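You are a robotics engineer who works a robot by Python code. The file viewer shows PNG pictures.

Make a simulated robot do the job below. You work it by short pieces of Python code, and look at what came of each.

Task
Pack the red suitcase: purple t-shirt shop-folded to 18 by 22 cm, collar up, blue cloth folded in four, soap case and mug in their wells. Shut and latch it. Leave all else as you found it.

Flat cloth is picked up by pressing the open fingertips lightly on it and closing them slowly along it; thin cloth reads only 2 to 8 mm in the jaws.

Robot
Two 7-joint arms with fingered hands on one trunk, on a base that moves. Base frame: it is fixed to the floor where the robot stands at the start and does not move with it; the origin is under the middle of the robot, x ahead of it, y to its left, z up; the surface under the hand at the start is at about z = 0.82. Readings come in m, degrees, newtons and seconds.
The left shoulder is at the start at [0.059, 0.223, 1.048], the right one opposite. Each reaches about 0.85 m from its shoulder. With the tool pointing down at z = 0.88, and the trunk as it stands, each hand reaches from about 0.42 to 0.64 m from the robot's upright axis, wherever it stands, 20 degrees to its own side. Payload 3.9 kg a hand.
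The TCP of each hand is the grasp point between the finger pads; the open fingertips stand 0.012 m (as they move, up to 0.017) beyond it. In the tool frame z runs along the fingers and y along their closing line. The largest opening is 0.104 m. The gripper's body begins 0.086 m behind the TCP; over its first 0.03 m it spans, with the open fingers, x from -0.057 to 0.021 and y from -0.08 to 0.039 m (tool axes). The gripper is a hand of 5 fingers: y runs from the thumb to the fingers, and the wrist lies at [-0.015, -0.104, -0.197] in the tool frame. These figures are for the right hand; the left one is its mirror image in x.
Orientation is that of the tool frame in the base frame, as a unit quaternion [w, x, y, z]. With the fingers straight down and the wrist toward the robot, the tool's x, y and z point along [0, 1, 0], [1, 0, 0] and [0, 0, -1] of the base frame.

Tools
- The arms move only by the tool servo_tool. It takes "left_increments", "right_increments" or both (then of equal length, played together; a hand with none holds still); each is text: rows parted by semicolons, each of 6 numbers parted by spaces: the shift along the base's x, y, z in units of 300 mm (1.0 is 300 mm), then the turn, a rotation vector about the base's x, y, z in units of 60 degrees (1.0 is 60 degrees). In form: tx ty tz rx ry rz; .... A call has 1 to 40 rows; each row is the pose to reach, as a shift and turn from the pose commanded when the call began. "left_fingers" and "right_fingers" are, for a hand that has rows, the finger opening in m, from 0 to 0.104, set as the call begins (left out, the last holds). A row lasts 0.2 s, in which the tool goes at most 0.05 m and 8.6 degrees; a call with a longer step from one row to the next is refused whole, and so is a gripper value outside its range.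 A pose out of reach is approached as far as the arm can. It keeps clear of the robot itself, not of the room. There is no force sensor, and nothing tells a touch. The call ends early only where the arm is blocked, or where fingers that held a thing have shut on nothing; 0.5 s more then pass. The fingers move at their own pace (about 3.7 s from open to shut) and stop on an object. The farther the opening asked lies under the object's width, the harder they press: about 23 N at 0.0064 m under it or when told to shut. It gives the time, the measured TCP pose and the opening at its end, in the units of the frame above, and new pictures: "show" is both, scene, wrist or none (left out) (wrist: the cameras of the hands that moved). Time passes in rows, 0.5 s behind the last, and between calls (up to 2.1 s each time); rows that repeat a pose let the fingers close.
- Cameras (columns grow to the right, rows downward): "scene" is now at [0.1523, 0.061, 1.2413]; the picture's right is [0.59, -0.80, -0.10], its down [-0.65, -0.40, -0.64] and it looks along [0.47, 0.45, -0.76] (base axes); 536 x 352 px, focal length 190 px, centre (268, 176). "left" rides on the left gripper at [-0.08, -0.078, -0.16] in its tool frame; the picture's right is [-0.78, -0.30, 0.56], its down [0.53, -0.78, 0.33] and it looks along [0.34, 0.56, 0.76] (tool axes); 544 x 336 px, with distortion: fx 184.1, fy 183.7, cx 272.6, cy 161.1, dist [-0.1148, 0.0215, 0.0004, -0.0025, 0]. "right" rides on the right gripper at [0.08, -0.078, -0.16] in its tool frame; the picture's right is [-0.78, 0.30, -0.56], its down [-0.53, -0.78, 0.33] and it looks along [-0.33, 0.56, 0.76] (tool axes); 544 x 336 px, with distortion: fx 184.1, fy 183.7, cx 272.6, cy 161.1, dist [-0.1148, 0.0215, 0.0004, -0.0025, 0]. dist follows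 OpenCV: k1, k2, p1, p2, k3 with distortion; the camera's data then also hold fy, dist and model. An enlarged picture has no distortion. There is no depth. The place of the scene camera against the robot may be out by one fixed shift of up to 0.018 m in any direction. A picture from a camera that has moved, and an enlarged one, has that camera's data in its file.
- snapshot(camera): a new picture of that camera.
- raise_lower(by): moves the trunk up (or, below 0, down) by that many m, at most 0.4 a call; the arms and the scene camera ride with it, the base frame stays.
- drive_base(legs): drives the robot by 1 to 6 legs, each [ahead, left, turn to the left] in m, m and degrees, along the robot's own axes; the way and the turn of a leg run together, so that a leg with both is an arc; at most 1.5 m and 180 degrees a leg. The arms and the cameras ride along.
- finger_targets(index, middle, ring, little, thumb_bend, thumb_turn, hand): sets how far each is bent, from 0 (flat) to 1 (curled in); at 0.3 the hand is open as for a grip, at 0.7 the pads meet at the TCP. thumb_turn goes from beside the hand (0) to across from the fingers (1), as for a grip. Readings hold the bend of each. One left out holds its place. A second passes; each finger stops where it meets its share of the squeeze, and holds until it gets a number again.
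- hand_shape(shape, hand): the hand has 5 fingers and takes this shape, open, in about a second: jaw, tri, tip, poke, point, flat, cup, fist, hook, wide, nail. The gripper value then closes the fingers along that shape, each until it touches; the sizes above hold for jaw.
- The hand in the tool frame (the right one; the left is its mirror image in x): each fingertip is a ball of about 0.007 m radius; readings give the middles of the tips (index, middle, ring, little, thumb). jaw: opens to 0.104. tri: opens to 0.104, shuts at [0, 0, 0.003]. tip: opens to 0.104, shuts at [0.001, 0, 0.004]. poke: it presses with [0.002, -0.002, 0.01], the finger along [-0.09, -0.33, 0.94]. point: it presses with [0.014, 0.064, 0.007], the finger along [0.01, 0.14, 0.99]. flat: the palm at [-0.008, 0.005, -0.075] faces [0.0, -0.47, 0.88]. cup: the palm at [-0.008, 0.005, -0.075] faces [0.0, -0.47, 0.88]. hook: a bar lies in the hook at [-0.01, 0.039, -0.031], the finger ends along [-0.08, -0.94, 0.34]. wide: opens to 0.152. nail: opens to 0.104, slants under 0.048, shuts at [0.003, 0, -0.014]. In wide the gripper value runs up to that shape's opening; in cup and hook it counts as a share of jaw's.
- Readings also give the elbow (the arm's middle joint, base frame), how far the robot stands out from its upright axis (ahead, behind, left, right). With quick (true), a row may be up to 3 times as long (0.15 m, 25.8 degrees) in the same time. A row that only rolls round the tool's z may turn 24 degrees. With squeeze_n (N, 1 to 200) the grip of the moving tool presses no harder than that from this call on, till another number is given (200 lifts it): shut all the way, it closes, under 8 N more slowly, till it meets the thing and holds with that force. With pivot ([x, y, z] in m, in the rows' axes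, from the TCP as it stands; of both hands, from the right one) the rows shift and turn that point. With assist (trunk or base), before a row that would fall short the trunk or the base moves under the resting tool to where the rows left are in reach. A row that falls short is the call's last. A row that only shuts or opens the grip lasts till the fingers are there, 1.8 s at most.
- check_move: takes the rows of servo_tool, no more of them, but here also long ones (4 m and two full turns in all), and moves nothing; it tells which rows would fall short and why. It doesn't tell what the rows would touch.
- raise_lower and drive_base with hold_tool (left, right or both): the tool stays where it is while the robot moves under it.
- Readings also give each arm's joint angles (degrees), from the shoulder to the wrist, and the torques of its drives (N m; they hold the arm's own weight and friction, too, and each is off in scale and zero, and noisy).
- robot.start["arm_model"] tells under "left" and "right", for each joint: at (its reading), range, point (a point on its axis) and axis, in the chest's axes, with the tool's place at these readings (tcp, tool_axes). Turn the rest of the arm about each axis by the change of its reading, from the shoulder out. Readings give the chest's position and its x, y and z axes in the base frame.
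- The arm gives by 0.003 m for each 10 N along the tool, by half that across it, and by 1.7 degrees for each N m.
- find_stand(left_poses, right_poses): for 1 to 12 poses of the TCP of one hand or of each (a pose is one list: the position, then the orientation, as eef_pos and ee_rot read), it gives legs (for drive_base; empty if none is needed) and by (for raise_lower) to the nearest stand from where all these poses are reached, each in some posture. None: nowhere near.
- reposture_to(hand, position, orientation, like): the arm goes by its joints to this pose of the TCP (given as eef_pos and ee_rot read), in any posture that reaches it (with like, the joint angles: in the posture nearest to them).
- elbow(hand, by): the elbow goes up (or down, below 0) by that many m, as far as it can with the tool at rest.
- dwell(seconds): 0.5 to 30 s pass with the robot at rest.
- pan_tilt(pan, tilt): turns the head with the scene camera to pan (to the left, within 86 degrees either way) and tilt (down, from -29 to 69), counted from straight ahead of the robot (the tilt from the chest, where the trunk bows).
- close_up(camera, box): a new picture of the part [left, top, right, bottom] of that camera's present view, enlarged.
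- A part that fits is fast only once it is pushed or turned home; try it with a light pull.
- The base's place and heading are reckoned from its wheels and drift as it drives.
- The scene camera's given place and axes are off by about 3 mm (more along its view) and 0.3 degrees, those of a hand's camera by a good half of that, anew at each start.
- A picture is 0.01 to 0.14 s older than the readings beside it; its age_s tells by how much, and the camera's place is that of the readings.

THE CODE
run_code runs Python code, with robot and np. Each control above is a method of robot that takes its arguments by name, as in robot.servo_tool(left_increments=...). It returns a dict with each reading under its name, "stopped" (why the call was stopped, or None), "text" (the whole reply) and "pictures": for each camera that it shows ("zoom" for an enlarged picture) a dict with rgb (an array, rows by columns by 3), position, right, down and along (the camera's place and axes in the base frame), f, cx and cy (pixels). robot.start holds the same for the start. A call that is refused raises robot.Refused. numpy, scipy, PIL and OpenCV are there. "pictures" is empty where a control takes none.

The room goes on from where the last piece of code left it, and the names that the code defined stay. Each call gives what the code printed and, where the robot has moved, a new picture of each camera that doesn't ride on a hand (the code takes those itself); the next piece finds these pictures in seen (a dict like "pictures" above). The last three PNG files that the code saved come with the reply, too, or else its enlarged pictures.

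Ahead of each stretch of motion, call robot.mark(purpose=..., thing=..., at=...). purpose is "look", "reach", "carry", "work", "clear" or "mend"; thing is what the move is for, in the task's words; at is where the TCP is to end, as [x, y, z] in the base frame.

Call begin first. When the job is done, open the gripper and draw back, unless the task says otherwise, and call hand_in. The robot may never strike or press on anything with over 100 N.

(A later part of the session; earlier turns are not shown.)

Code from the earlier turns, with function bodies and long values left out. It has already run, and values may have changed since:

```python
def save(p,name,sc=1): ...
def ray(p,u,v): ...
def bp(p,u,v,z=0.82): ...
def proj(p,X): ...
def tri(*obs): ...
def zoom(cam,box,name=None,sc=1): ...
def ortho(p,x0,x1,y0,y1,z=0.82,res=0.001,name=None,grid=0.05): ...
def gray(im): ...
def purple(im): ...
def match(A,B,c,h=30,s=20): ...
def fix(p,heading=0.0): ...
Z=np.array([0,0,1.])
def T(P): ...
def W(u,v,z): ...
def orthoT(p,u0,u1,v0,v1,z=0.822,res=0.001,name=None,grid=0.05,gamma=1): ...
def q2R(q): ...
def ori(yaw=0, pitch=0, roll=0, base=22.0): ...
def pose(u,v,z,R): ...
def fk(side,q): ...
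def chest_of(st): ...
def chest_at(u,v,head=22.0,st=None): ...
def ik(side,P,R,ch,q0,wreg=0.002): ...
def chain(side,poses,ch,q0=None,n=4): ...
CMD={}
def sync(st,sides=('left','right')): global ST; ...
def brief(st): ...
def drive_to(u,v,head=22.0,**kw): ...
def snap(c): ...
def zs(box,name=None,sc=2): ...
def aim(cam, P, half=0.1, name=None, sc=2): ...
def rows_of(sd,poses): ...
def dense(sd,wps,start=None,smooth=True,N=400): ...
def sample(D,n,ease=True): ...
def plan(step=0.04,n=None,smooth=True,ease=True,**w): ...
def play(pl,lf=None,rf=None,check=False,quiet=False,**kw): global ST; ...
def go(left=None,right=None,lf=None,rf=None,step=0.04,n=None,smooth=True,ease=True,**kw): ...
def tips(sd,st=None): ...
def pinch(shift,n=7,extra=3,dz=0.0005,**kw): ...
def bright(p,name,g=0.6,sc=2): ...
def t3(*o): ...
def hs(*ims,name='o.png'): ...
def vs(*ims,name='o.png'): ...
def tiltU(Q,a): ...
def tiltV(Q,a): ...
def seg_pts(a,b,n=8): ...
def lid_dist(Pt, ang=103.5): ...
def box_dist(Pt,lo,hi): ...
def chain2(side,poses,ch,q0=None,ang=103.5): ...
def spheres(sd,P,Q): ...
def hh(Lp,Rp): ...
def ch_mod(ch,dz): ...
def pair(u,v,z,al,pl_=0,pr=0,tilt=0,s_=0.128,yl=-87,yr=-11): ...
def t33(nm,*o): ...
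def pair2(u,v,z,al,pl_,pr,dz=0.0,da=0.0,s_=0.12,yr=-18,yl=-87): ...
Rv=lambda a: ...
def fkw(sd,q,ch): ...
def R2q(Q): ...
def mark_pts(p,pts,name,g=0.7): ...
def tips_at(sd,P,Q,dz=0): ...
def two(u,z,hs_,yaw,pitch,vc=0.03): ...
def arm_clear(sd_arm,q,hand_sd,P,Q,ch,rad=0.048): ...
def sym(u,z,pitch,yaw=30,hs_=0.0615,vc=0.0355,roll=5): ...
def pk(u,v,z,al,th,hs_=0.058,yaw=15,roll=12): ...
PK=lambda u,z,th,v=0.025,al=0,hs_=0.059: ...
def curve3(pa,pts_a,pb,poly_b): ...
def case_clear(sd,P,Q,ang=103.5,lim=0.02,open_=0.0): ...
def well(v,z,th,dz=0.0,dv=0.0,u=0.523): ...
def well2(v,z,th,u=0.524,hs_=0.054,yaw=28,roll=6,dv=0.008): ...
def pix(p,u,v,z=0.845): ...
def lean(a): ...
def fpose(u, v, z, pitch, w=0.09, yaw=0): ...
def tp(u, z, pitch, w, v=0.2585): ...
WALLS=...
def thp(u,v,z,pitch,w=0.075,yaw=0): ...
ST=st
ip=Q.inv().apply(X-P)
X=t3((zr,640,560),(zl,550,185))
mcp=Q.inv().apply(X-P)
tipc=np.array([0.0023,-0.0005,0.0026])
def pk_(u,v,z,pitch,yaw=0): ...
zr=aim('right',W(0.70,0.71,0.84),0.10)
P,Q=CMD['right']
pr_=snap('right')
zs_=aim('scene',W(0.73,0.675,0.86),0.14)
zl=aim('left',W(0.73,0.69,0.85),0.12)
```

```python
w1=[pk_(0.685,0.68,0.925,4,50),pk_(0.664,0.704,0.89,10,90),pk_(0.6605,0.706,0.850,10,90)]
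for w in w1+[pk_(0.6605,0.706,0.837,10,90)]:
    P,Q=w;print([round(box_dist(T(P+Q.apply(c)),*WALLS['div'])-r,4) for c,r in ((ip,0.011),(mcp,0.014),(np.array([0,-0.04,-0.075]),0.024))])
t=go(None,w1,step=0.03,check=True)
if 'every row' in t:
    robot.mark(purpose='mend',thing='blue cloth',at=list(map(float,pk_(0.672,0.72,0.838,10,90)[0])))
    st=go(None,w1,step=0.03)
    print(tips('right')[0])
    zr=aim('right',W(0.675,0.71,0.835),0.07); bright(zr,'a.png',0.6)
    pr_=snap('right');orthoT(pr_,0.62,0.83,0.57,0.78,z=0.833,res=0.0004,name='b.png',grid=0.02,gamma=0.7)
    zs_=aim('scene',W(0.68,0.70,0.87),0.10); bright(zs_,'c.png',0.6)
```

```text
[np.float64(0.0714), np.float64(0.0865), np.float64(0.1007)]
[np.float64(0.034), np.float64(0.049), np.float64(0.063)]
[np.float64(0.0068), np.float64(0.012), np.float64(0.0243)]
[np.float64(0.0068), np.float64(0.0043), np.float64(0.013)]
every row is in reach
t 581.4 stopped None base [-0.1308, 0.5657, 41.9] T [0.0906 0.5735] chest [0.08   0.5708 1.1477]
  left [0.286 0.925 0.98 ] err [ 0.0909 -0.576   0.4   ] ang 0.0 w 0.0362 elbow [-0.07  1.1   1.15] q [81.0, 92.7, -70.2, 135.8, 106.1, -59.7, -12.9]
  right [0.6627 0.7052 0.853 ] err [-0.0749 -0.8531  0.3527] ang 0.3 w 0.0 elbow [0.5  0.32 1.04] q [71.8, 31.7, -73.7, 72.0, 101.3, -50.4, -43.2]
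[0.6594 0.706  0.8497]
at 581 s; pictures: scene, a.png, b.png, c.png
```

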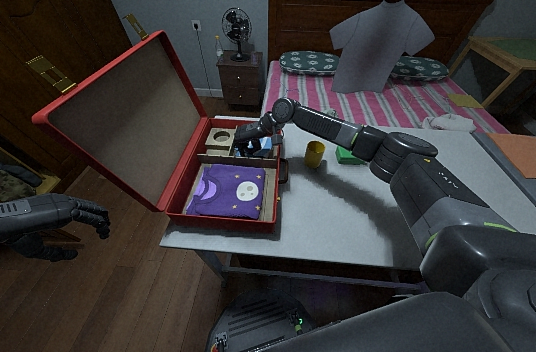

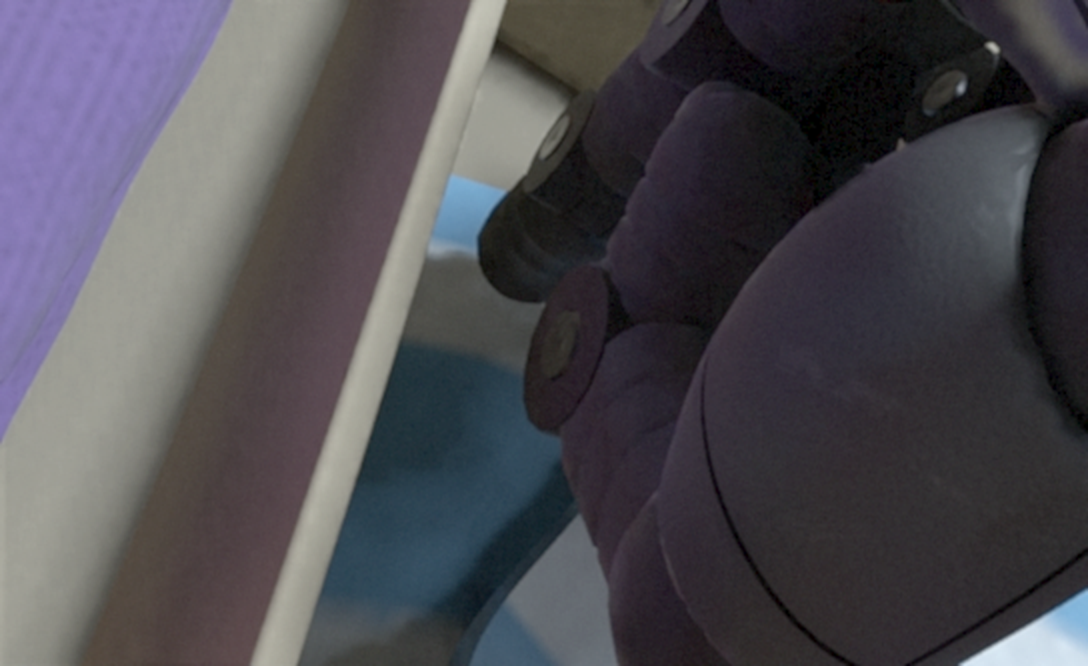

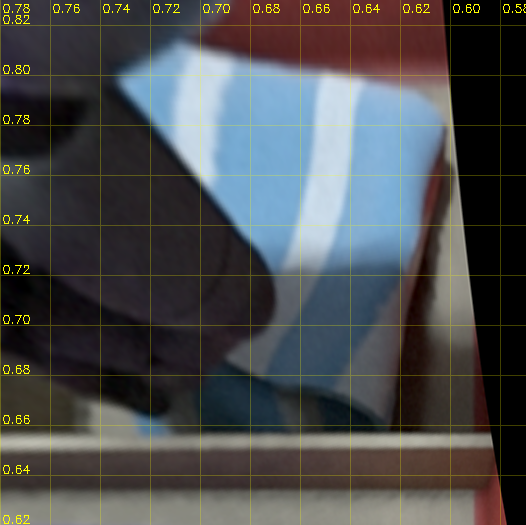

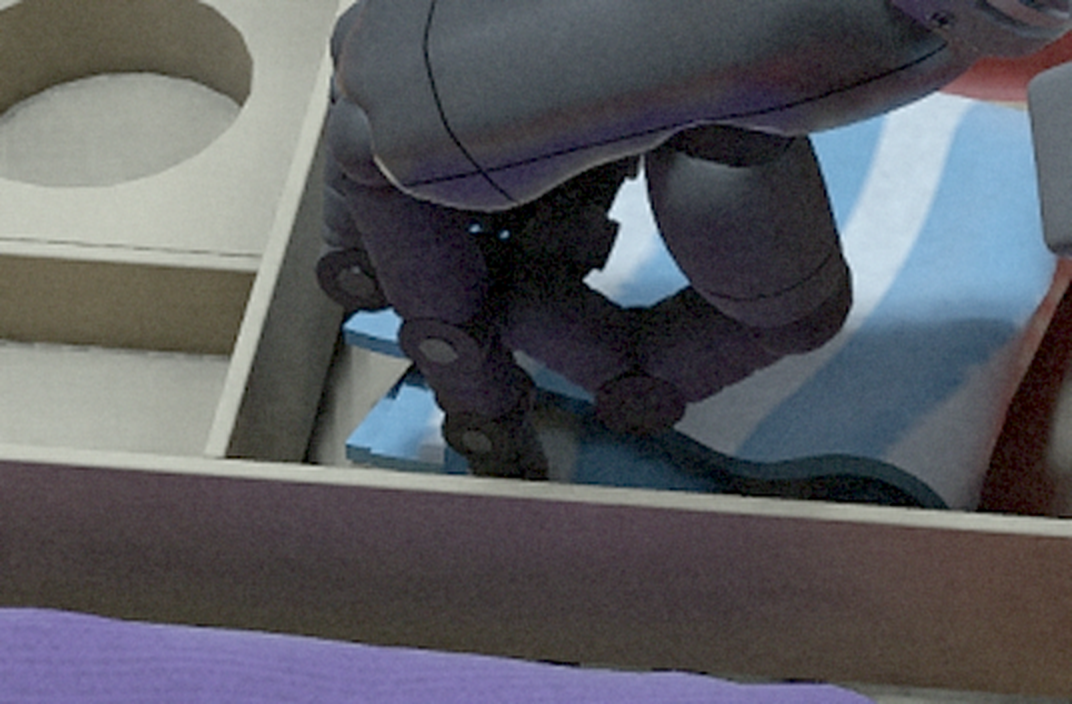

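```python
st=go(None,[pk_(0.6605,0.706,0.8365,11,90)],n=3)
print(tips('right')[0])
st=go(None,[pk_(0.674,0.717,0.8375,16,90)],n=5)
print(tips('right')[0])
zs_=aim('scene',W(0.70,0.69,0.86),0.12); bright(zs_,'a.png',0.6)
P,Q=CMD['right']
robot.mark(purpose='clear',thing='blue cloth',at=list(map(float,W(0.70,0.65,0.945))))
st=go(None,[(P+0.025*Z,Q),(W(0.69,0.68,0.92),ori(55,5)),(W(0.70,0.65,0.945),ori(20,-3))],step=0.03)
pr_=snap('right');orthoT(pr_,0.62,0.83,0.57,0.78,z=0.836,res=0.0004,name='b.png',grid=0.02,gamma=0.7)
zs_=aim('scene',W(0.73,0.675,0.86),0.14); bright(zs_,'c.png',0.6)
```

```text
t 582.4 stopped None base [-0.1308, 0.5657, 41.9] T [0.0906 0.5735] chest [0.0801 0.5707 1.1477]
  left [0.286  0.9249 0.98  ] err [ 0.0534 -0.6687  0.4   ] ang 0.0 w 0.0362 elbow [-0.07  1.1   1.15] q [81.0, 92.7, -70.2, 135.8, 106.1, -59.7, -12.9]
  right [0.6629 0.7052 0.8392] err [ 0.148  -0.789   0.0524] ang 0.3 w 0.0 elbow [0.5  0.32 1.03] q [69.8, 31.4, -72.8, 70.9, 102.0, -49.3, -45.6]
[0.6596 0.706  0.8359]
t 583.8 stopped None base [-0.1308, 0.5657, 41.9] T [0.0906 0.5735] chest [0.0801 0.5709 1.1477]
  left [0.286  0.925  0.9799] err [ 0.0909 -0.576   0.3   ] ang 0.0 w 0.0362 elbow [-0.07  1.1   1.15] q [81.0, 92.7, -70.2, 135.8, 106.1, -59.7, -12.9]
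  right [0.6763 0.7166 0.8405] err [ 0.0021 -0.1286  0.3629] ang 0.2 w 0.0 elbow [0.49 0.33 1.02] q [67.2, 29.6, -68.5, 66.3, 106.3, -48.2, -53.4]
[0.6747 0.7177 0.8374]
t 587.3 stopped None base [-0.1308, 0.5657, 41.9] T [0.0906 0.5735] chest [0.0803 0.5708 1.1471]
  left [0.286  0.9249 0.98  ] err [ 0.0534 -0.6687  0.4   ] ang 0.0 w 0.0362 elbow [-0.07  1.1   1.15] q [81.1, 92.8, -70.1, 135.8, 106.2, -59.8, -12.9]
  right [0.6998 0.6491 0.9462] err [-0.1814 -0.891   1.2   ] ang 0.3 w 0.0 elbow [0.52 0.31 1.13] q [90.2, 34.1, -84.5, 88.8, 58.8, -74.0, 58.0]
at 587 s; pictures: scene, a.png, b.png, c.png
```

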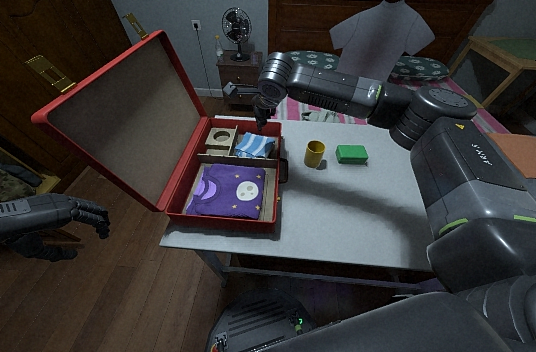

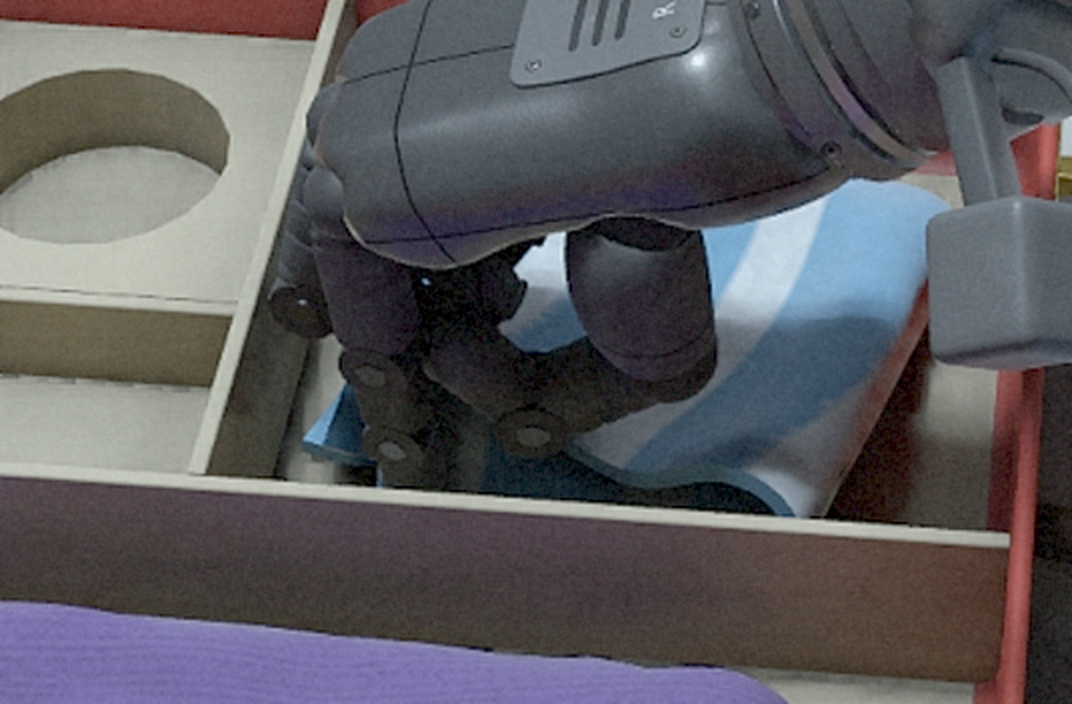

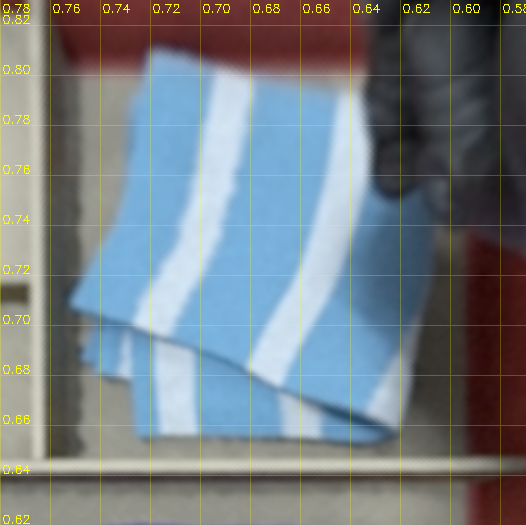

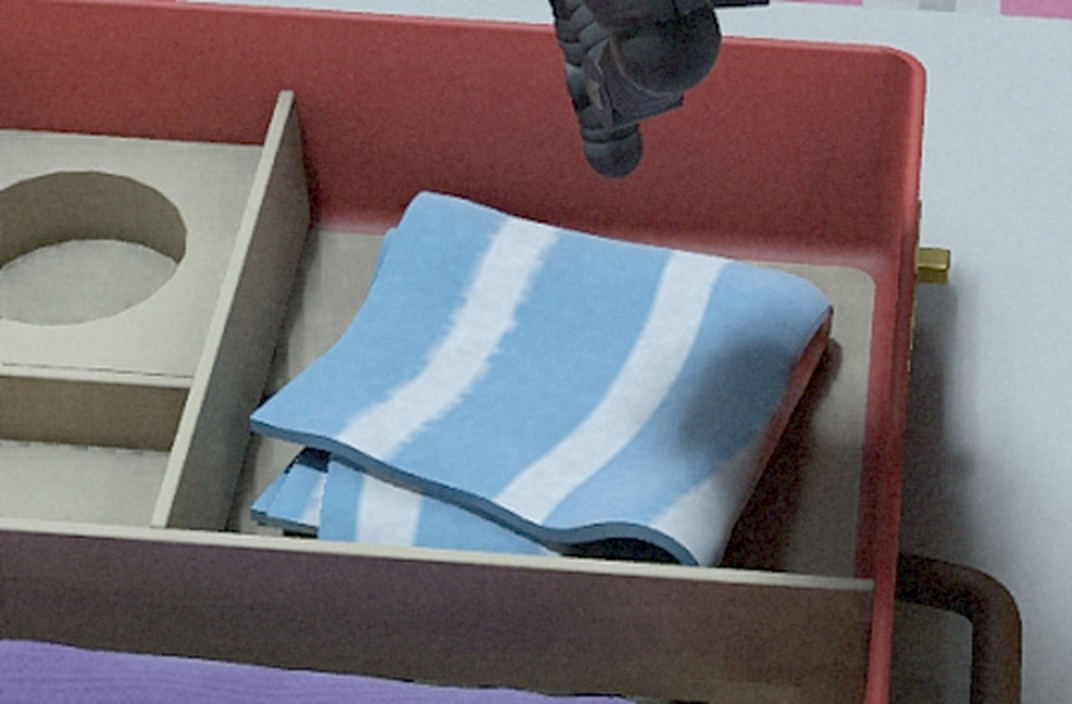

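```python
w1=[pk_(0.685,0.68,0.925,4,55),pk_(0.665,0.705,0.89,10,90),pk_(0.6615,0.708,0.850,11,90),pk_(0.6615,0.708,0.8325,12,90)]
robot.mark(purpose='mend',thing='blue cloth',at=list(map(float,pk_(0.677,0.72,0.835,18,90)[0])))
st=go(None,w1,step=0.026)
print(tips('right')[0])
zr=aim('right',W(0.675,0.71,0.835),0.07); bright(zr,'a.png',0.6)
e=(np.array(ST['right_eef_pos'])-CMD['right'][0])[2]
if e>0.0008:
    st=go(None,[pk_(0.670,0.714,0.8328,15,90),pk_(0.678,0.719,0.8350,19,90)],n=6)
    print(tips('right')[0])
    zs_=aim('scene',W(0.70,0.69,0.86),0.12); bright(zs_,'b.png',0.6)
    zr=aim('right',W(0.69,0.70,0.835),0.10); bright(zr,'c.png',0.6)
```

```text
t 591.6 stopped None base [-0.1308, 0.5657, 41.9] T [0.0906 0.5735] chest [0.0797 0.5706 1.1488]
  left [0.2859 0.9249 0.9804] err [-0.0768 -0.724   0.8   ] ang 0.1 w 0.0362 elbow [-0.07  1.1   1.15] q [80.9, 92.7, -70.3, 135.8, 106.0, -59.6, -13.0]
  right [0.6643 0.707  0.8371] err [ 0.5285 -0.9278  1.9529] ang 0.2 w 0.0 elbow [0.5  0.32 1.04] q [69.8, 31.5, -73.9, 70.2, 104.3, -47.5, -47.9]
[0.6628 0.709  0.8346]
t 593.3 stopped None base [-0.1308, 0.5657, 41.9] T [0.0906 0.5735] chest [0.0797 0.5705 1.1487]
  left [0.286  0.9248 0.9801] err [ 0.0159 -0.7614  0.5   ] ang 0.1 w 0.0362 elbow [-0.07  1.1   1.15] q [80.9, 92.7, -70.3, 135.7, 105.9, -59.6, -13.0]
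  right [0.6804 0.7174 0.8379] err [ 0.0713 -1.2622  0.2789] ang 0.4 w 0.0 elbow [0.49 0.33 1.02] q [65.9, 29.2, -67.5, 63.8, 110.9, -47.7, -58.9]
[0.6789 0.7209 0.8348]
at 593 s; pictures: scene, a.png, b.png, c.png
```

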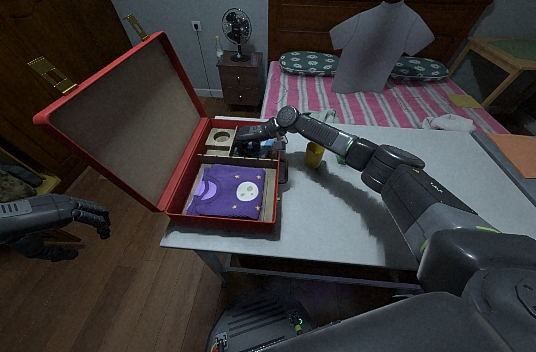

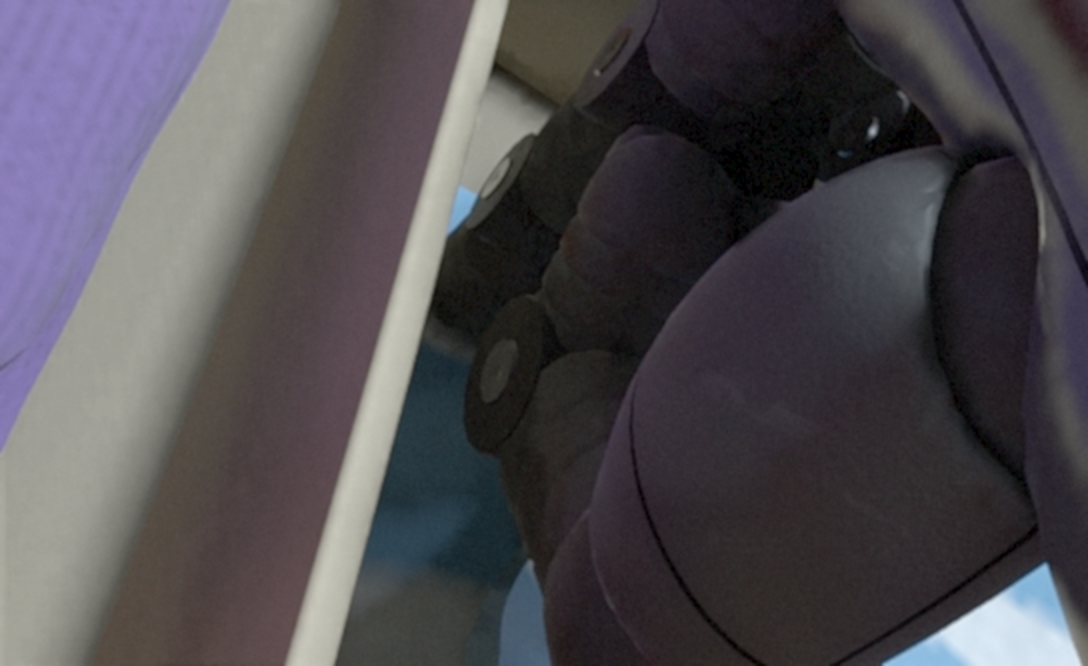

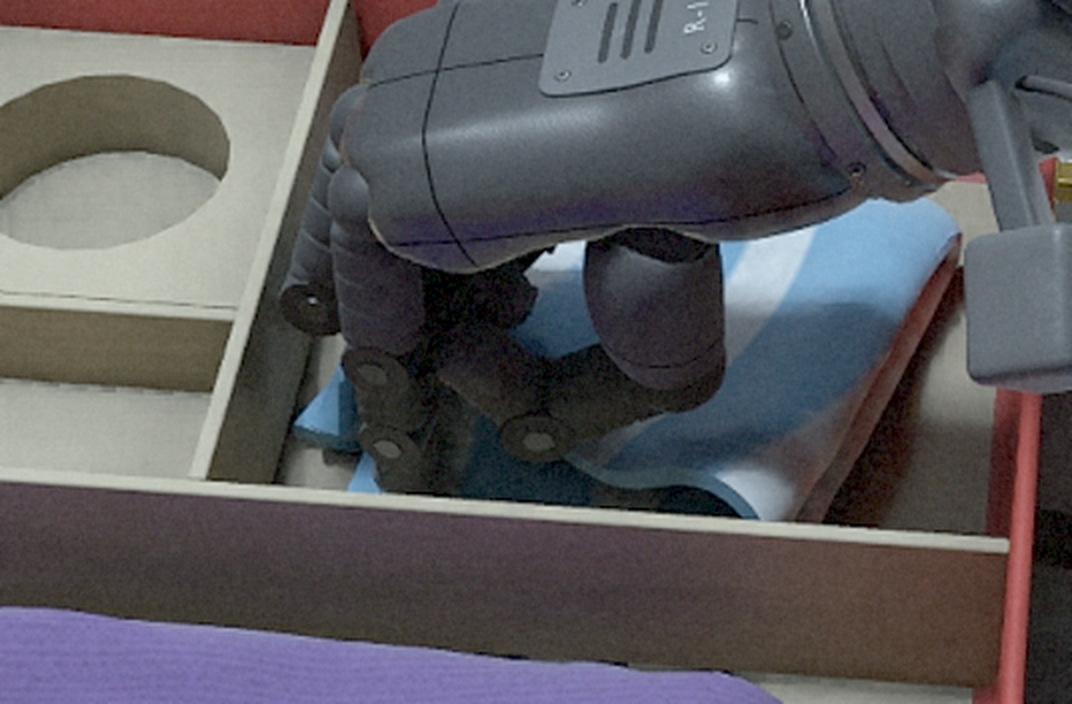

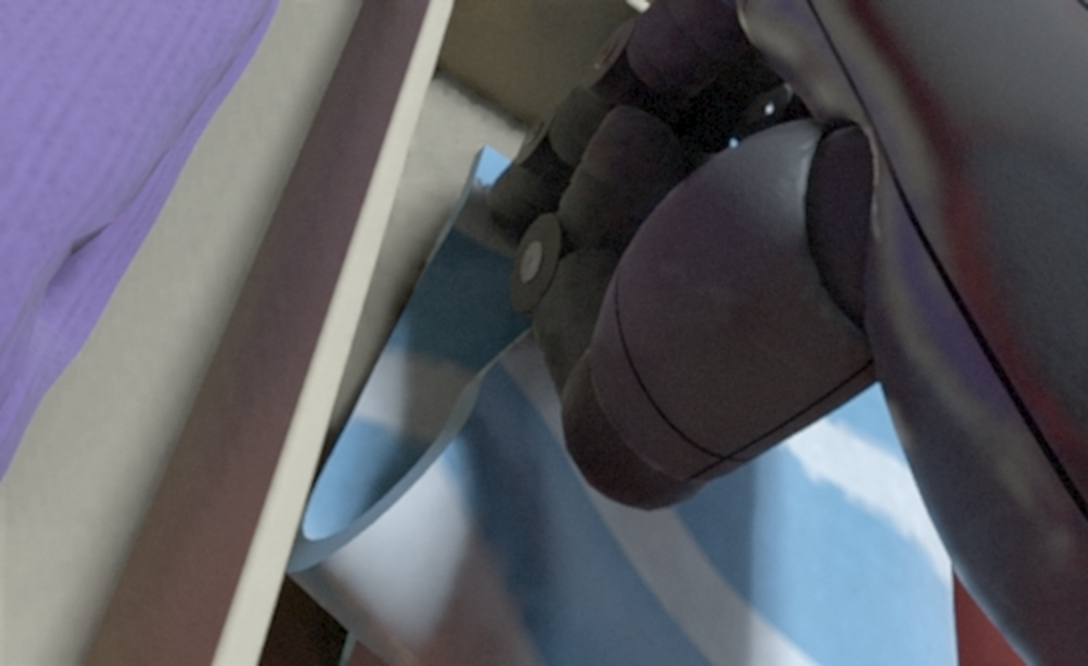

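```python
P,Q=CMD['right']
robot.mark(purpose='clear',thing='blue cloth',at=list(map(float,W(0.70,0.65,0.945))))
st=go(None,[(P+0.025*Z,Q),(W(0.69,0.68,0.915),ori(60,8)),(W(0.70,0.65,0.94),ori(35,0))],step=0.03)
pr_=snap('right');orthoT(pr_,0.62,0.83,0.57,0.78,z=0.834,res=0.0004,name='a.png',grid=0.02,gamma=0.7)
zs_=aim('scene',W(0.73,0.675,0.86),0.14); bright(zs_,'b.png',0.6)
zl=aim('left',W(0.73,0.69,0.85),0.12); bright(zl,'c.png',0.5)
```

```text
t 596.3 stopped None base [-0.1308, 0.5657, 41.9] T [0.0906 0.5735] chest [0.0799 0.5707 1.1478]
  left [0.286  0.9249 0.98  ] err [ 0.0534 -0.6687  0.4   ] ang 0.1 w 0.0362 elbow [-0.07  1.1   1.15] q [81.0, 92.7, -70.2, 135.8, 106.1, -59.7, -12.9]
  right [0.7006 0.6494 0.9404] err [ 0.5997 -0.5595  0.4   ] ang 0.3 w 0.0 elbow [0.51 0.29 1.13] q [89.5, 37.8, -85.5, 89.9, 62.9, -63.0, 42.5]
at 596 s; pictures: scene, a.png, b.png, c.png
```

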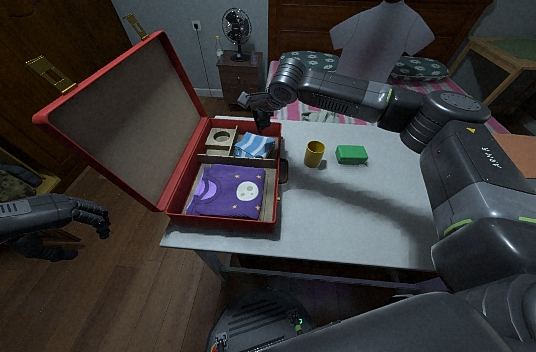

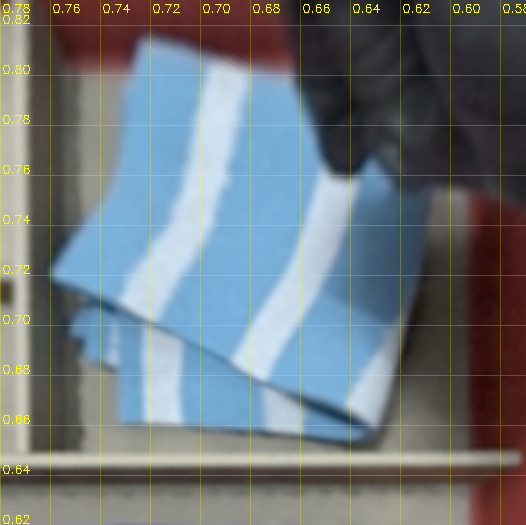

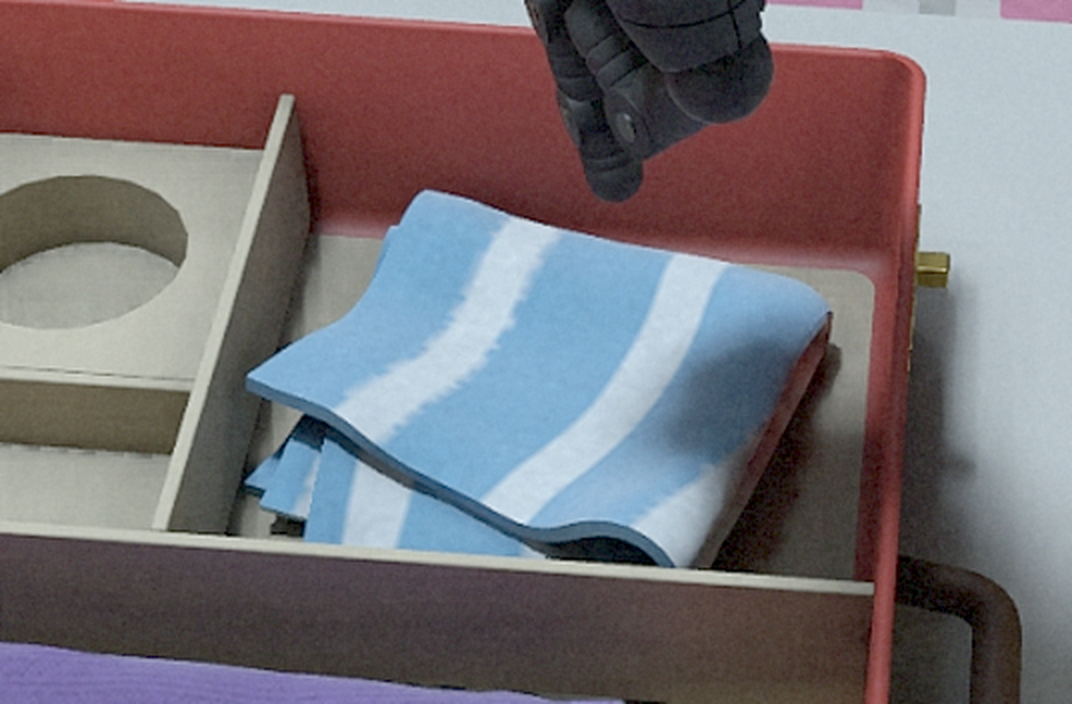

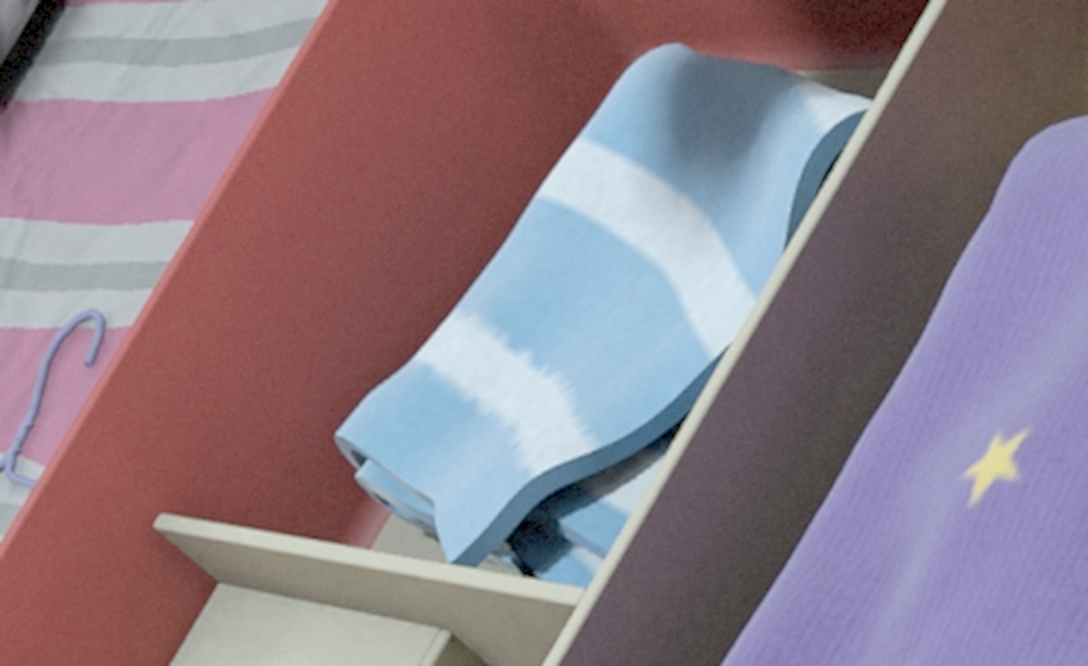

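```python
zr=aim('right',W(0.705,0.73,0.85),0.06); bright(zr,'a.png',0.6)
zl=aim('left',W(0.705,0.73,0.85),0.06); bright(zl,'b.png',0.5)
print(T(zr['position']),T(zl['position']))
```

```text
[0.5921 0.6704 1.101 ] [0.1833 0.9077 1.1447]
at 596 s; pictures: a.png, b.png
```

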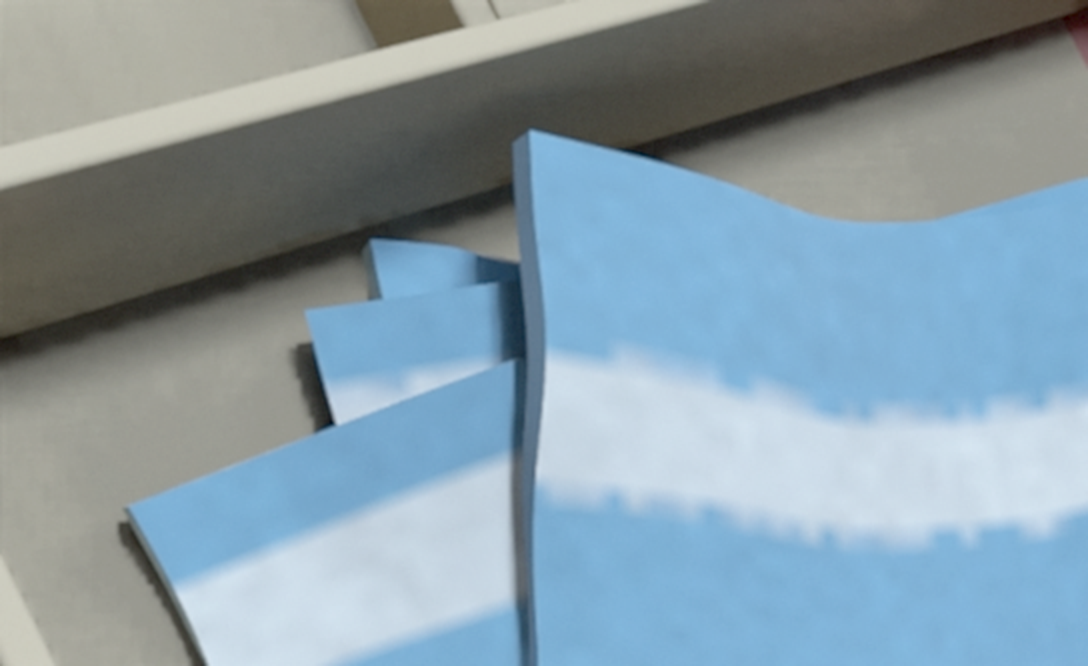

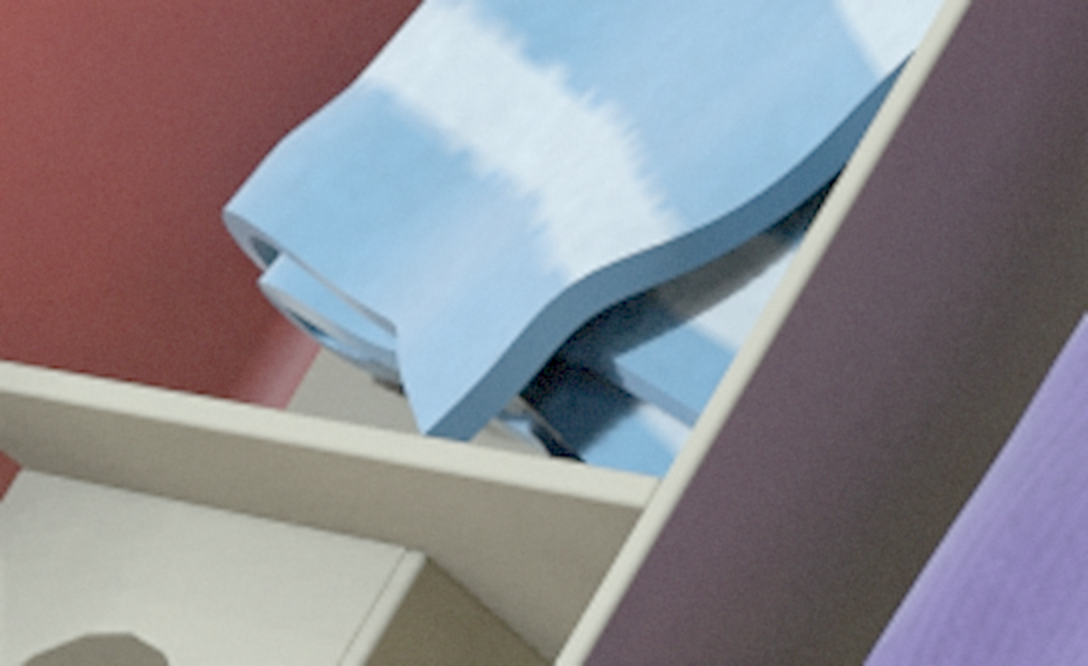

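```python
import inspect
brief(ST)
s_=snap('scene'); bright(s_,'s.png',0.8)
zr=aim('right',W(0.71,0.69,0.845),60); bright(zr,'zr.png',0.7)
zl=aim('left',W(0.71,0.69,0.845),45); bright(zl,'zl.png',0.7)
```

```text
t 596.3 stopped None base [-0.1308, 0.5657, 41.9] T [0.0906 0.5735] chest [0.0799 0.5707 1.1478]
  left [0.286  0.9249 0.98  ] err [ 0.0534 -0.6687  0.4   ] ang 0.1 w 0.0362 elbow [-0.07  1.1   1.15] q [81.0, 92.7, -70.2, 135.8, 106.1, -59.7, -12.9]
  right [0.7006 0.6494 0.9404] err [ 0.5997 -0.5595  0.4   ] ang 0.3 w 0.0 elbow [0.51 0.29 1.13] q [89.5, 37.8, -85.5, 89.9, 62.9, -63.0, 42.5]
at 596 s; pictures: s.png, zr.png, zl.png
```

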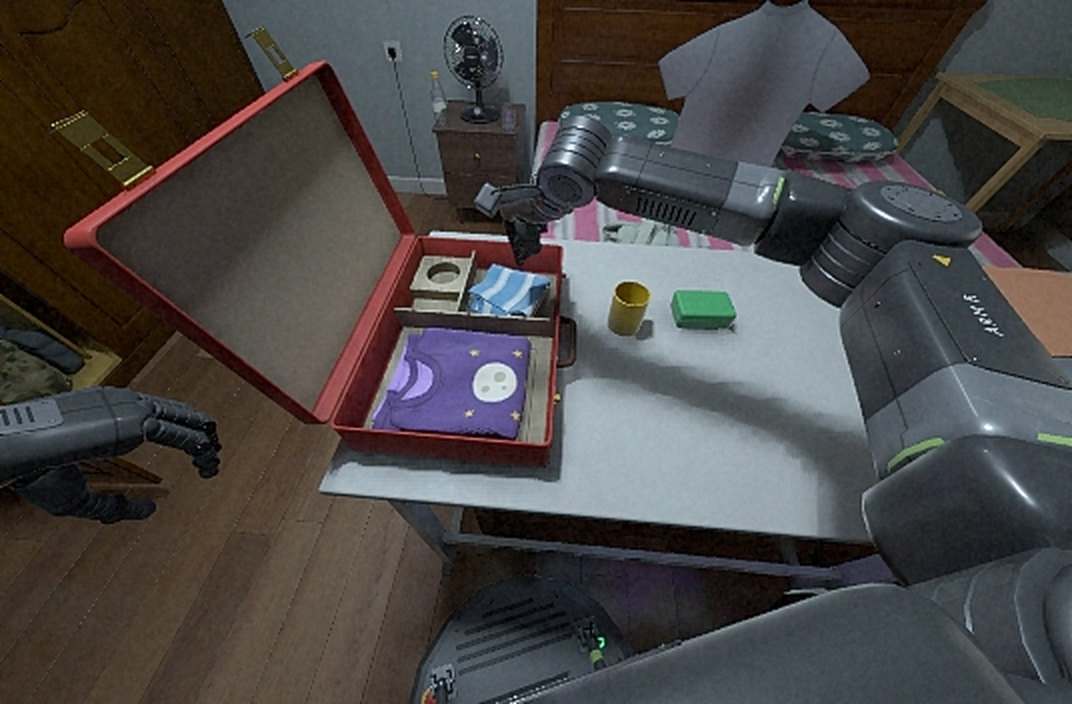

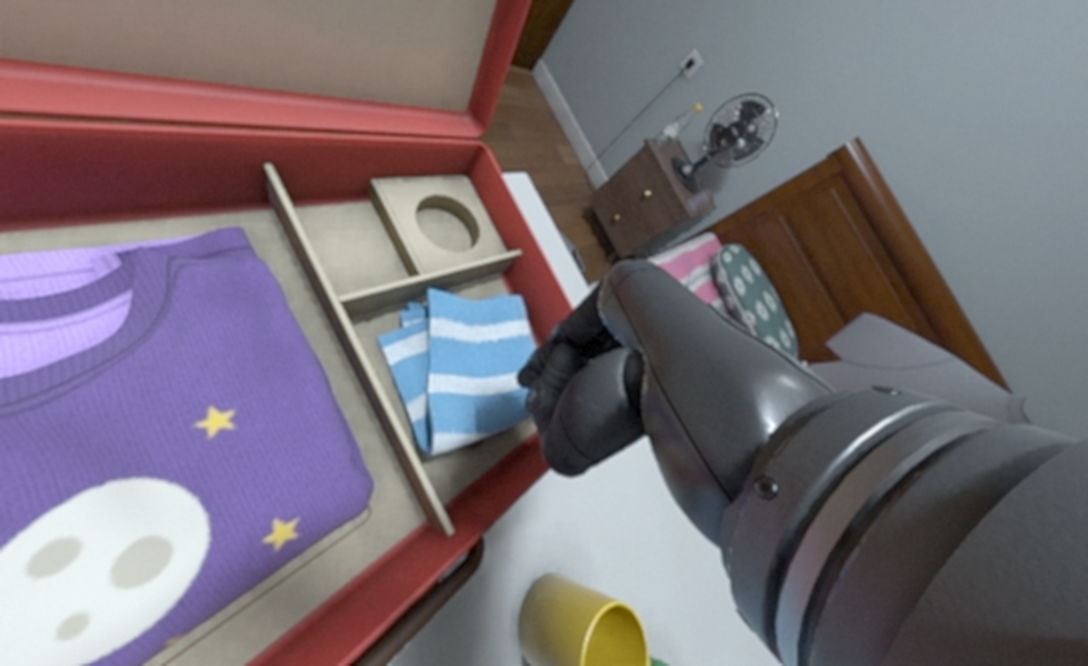

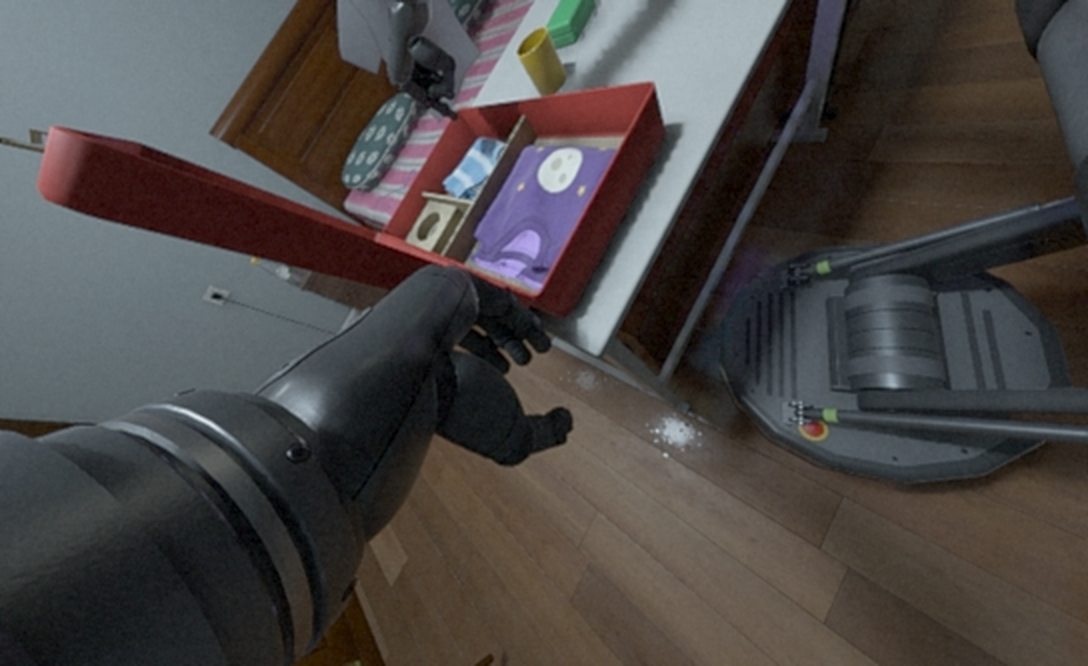

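```python
zr=aim('right',W(0.72,0.68,0.84),0.14); bright(zr,'zr.png',0.7)
zl=aim('left',W(0.72,0.68,0.84),0.14); bright(zl,'zl.png',0.7)
zsn=aim('scene',W(0.72,0.68,0.84),0.14); bright(zsn,'zs.png',0.7)
```

```text
at 596 s; pictures: zr.png, zl.png, zs.png
```

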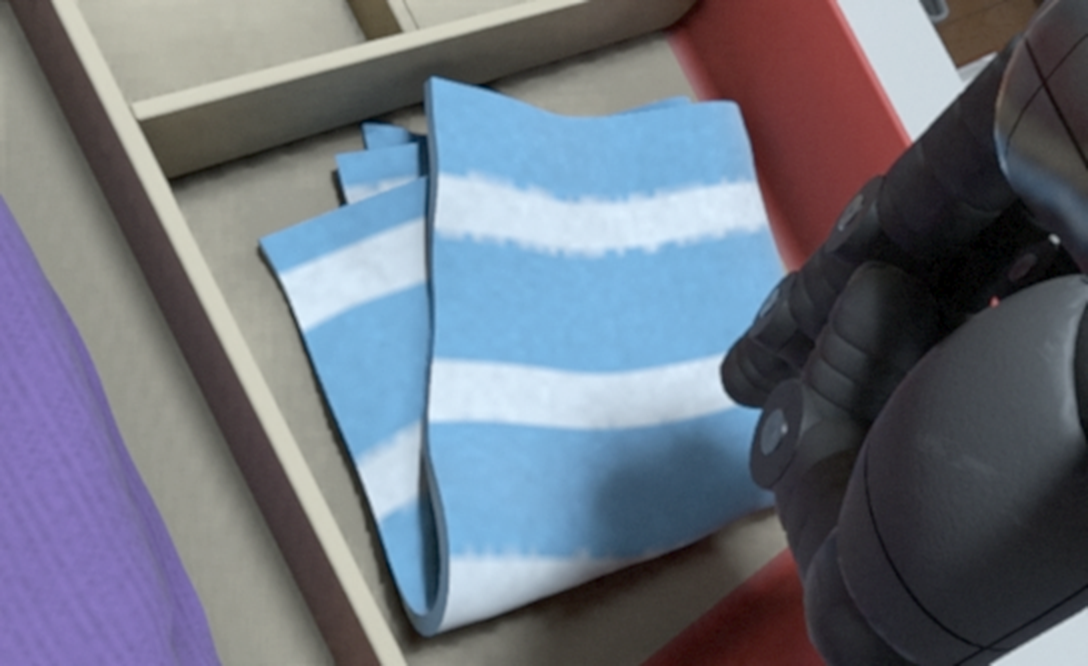

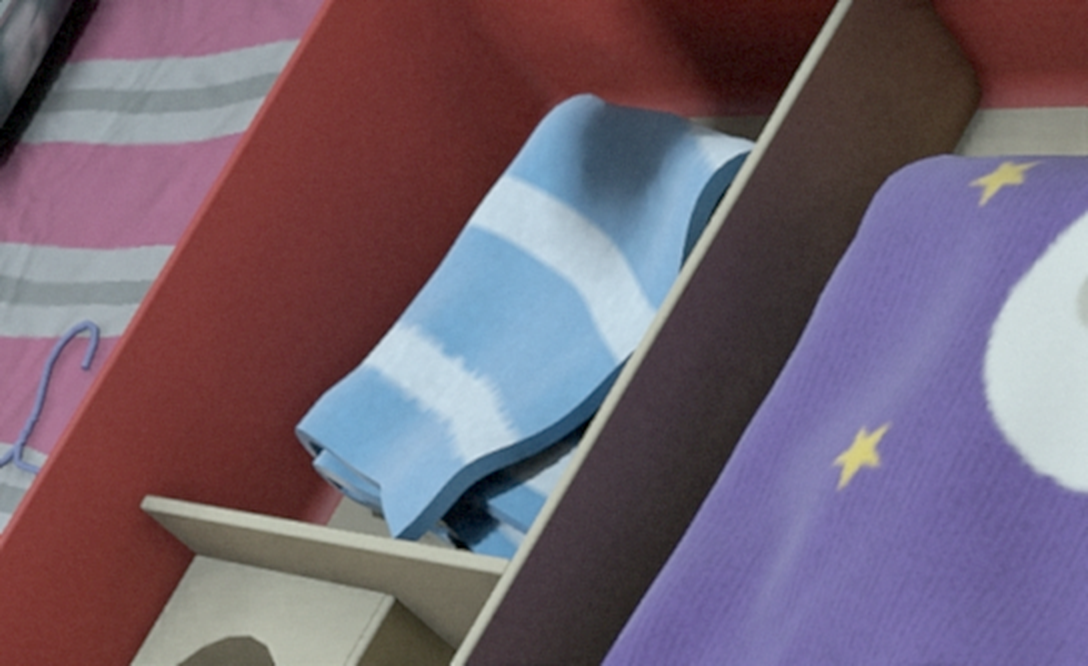

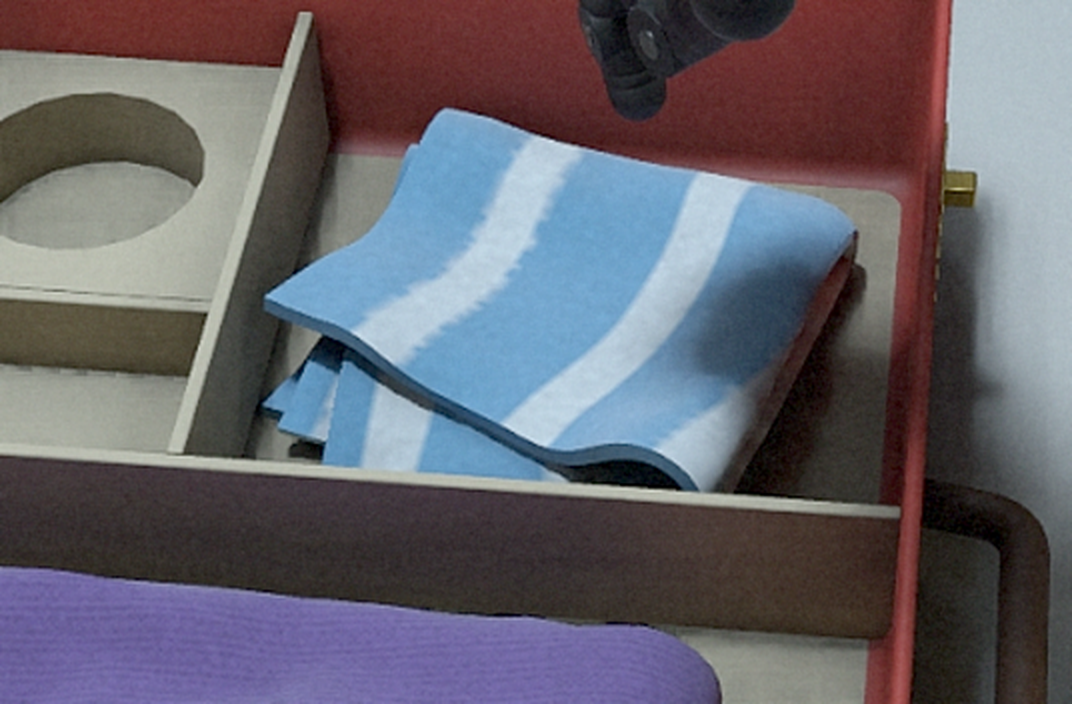

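```python
print('A');A_=t3((zr,431,78),(zl,392,537)); t3((zr,431,78),(zsn,266,295))
print('far-left fold'); t3((zr,736,102),(zl,297,429)); t3((zr,736,102),(zsn,445,108))
print('stripe1 near edge'); t3((zr,438,174),(zl,462,465)); t3((zr,436,232),(zl,521,439))
t3((zr,438,174),(zsn,352,334)); t3((zr,436,232),(zsn,401,365))
print('stripe2'); t3((zr,432,359),(zl,620,360)); t3((zr,432,359),(zsn,503,424)); t3((zr,428,420),(zsn,547,447))
print('D'); t3((zr,362,124),(zsn,262,403)); print(T(bp(zr,181,62,0.831)))
print('C'); t3((zr,336,156),(zsn,279,424)); print(T(bp(zr,168,78,0.834)))
print('B'); print(T(bp(zr,130,120,0.837)))
print('tube near end',T(bp(zr,213,315,0.845)))
orthoT(zr,0.63,0.82,0.58,0.77,z=0.842,res=0.0003,name='o.png',grid=0.02,gamma=0.7)
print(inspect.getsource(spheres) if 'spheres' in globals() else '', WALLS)
print(ST['text'])
```

```text
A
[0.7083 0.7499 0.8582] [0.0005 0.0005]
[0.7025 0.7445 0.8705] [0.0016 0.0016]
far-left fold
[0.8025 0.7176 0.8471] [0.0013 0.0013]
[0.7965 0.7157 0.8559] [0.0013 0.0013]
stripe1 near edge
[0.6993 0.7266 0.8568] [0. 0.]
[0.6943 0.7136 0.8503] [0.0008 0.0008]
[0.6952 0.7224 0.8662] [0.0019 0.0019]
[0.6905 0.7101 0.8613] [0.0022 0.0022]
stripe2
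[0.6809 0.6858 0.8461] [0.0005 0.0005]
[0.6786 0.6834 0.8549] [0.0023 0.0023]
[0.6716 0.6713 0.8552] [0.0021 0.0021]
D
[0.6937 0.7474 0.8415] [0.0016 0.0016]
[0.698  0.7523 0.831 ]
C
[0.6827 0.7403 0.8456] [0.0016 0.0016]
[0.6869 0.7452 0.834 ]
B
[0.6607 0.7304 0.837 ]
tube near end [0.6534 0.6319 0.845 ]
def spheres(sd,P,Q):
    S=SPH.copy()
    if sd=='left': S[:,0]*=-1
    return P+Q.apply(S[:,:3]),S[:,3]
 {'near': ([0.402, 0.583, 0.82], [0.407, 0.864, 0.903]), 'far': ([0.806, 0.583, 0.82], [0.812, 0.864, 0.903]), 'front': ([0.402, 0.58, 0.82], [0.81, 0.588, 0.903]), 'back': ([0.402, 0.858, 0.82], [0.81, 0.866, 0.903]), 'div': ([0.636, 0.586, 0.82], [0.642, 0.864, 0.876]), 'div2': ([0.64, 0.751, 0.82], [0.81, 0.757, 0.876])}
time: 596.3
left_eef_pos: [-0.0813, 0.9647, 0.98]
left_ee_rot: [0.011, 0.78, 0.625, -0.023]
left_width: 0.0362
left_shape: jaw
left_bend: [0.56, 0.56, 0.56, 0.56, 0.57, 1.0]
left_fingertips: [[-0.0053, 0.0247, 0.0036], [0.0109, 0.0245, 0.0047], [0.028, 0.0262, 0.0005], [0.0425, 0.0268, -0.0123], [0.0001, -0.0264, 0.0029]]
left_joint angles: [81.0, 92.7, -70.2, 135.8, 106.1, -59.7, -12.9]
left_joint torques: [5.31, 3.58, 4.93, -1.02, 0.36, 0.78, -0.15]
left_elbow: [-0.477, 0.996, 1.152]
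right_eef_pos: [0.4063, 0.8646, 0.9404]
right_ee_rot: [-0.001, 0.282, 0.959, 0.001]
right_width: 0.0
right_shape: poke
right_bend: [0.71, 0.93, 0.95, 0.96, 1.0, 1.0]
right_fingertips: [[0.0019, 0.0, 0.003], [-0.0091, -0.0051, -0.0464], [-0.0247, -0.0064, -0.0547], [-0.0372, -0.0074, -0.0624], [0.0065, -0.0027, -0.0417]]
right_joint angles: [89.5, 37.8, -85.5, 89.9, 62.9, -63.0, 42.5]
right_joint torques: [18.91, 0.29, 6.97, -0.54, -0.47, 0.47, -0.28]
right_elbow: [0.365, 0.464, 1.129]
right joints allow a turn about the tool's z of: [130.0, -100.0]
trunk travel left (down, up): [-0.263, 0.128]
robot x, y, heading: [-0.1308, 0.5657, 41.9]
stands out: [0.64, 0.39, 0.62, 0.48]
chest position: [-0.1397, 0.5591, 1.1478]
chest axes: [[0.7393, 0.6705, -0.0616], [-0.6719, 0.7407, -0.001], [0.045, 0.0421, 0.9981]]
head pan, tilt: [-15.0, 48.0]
at 596 s; pictures: o.png
```

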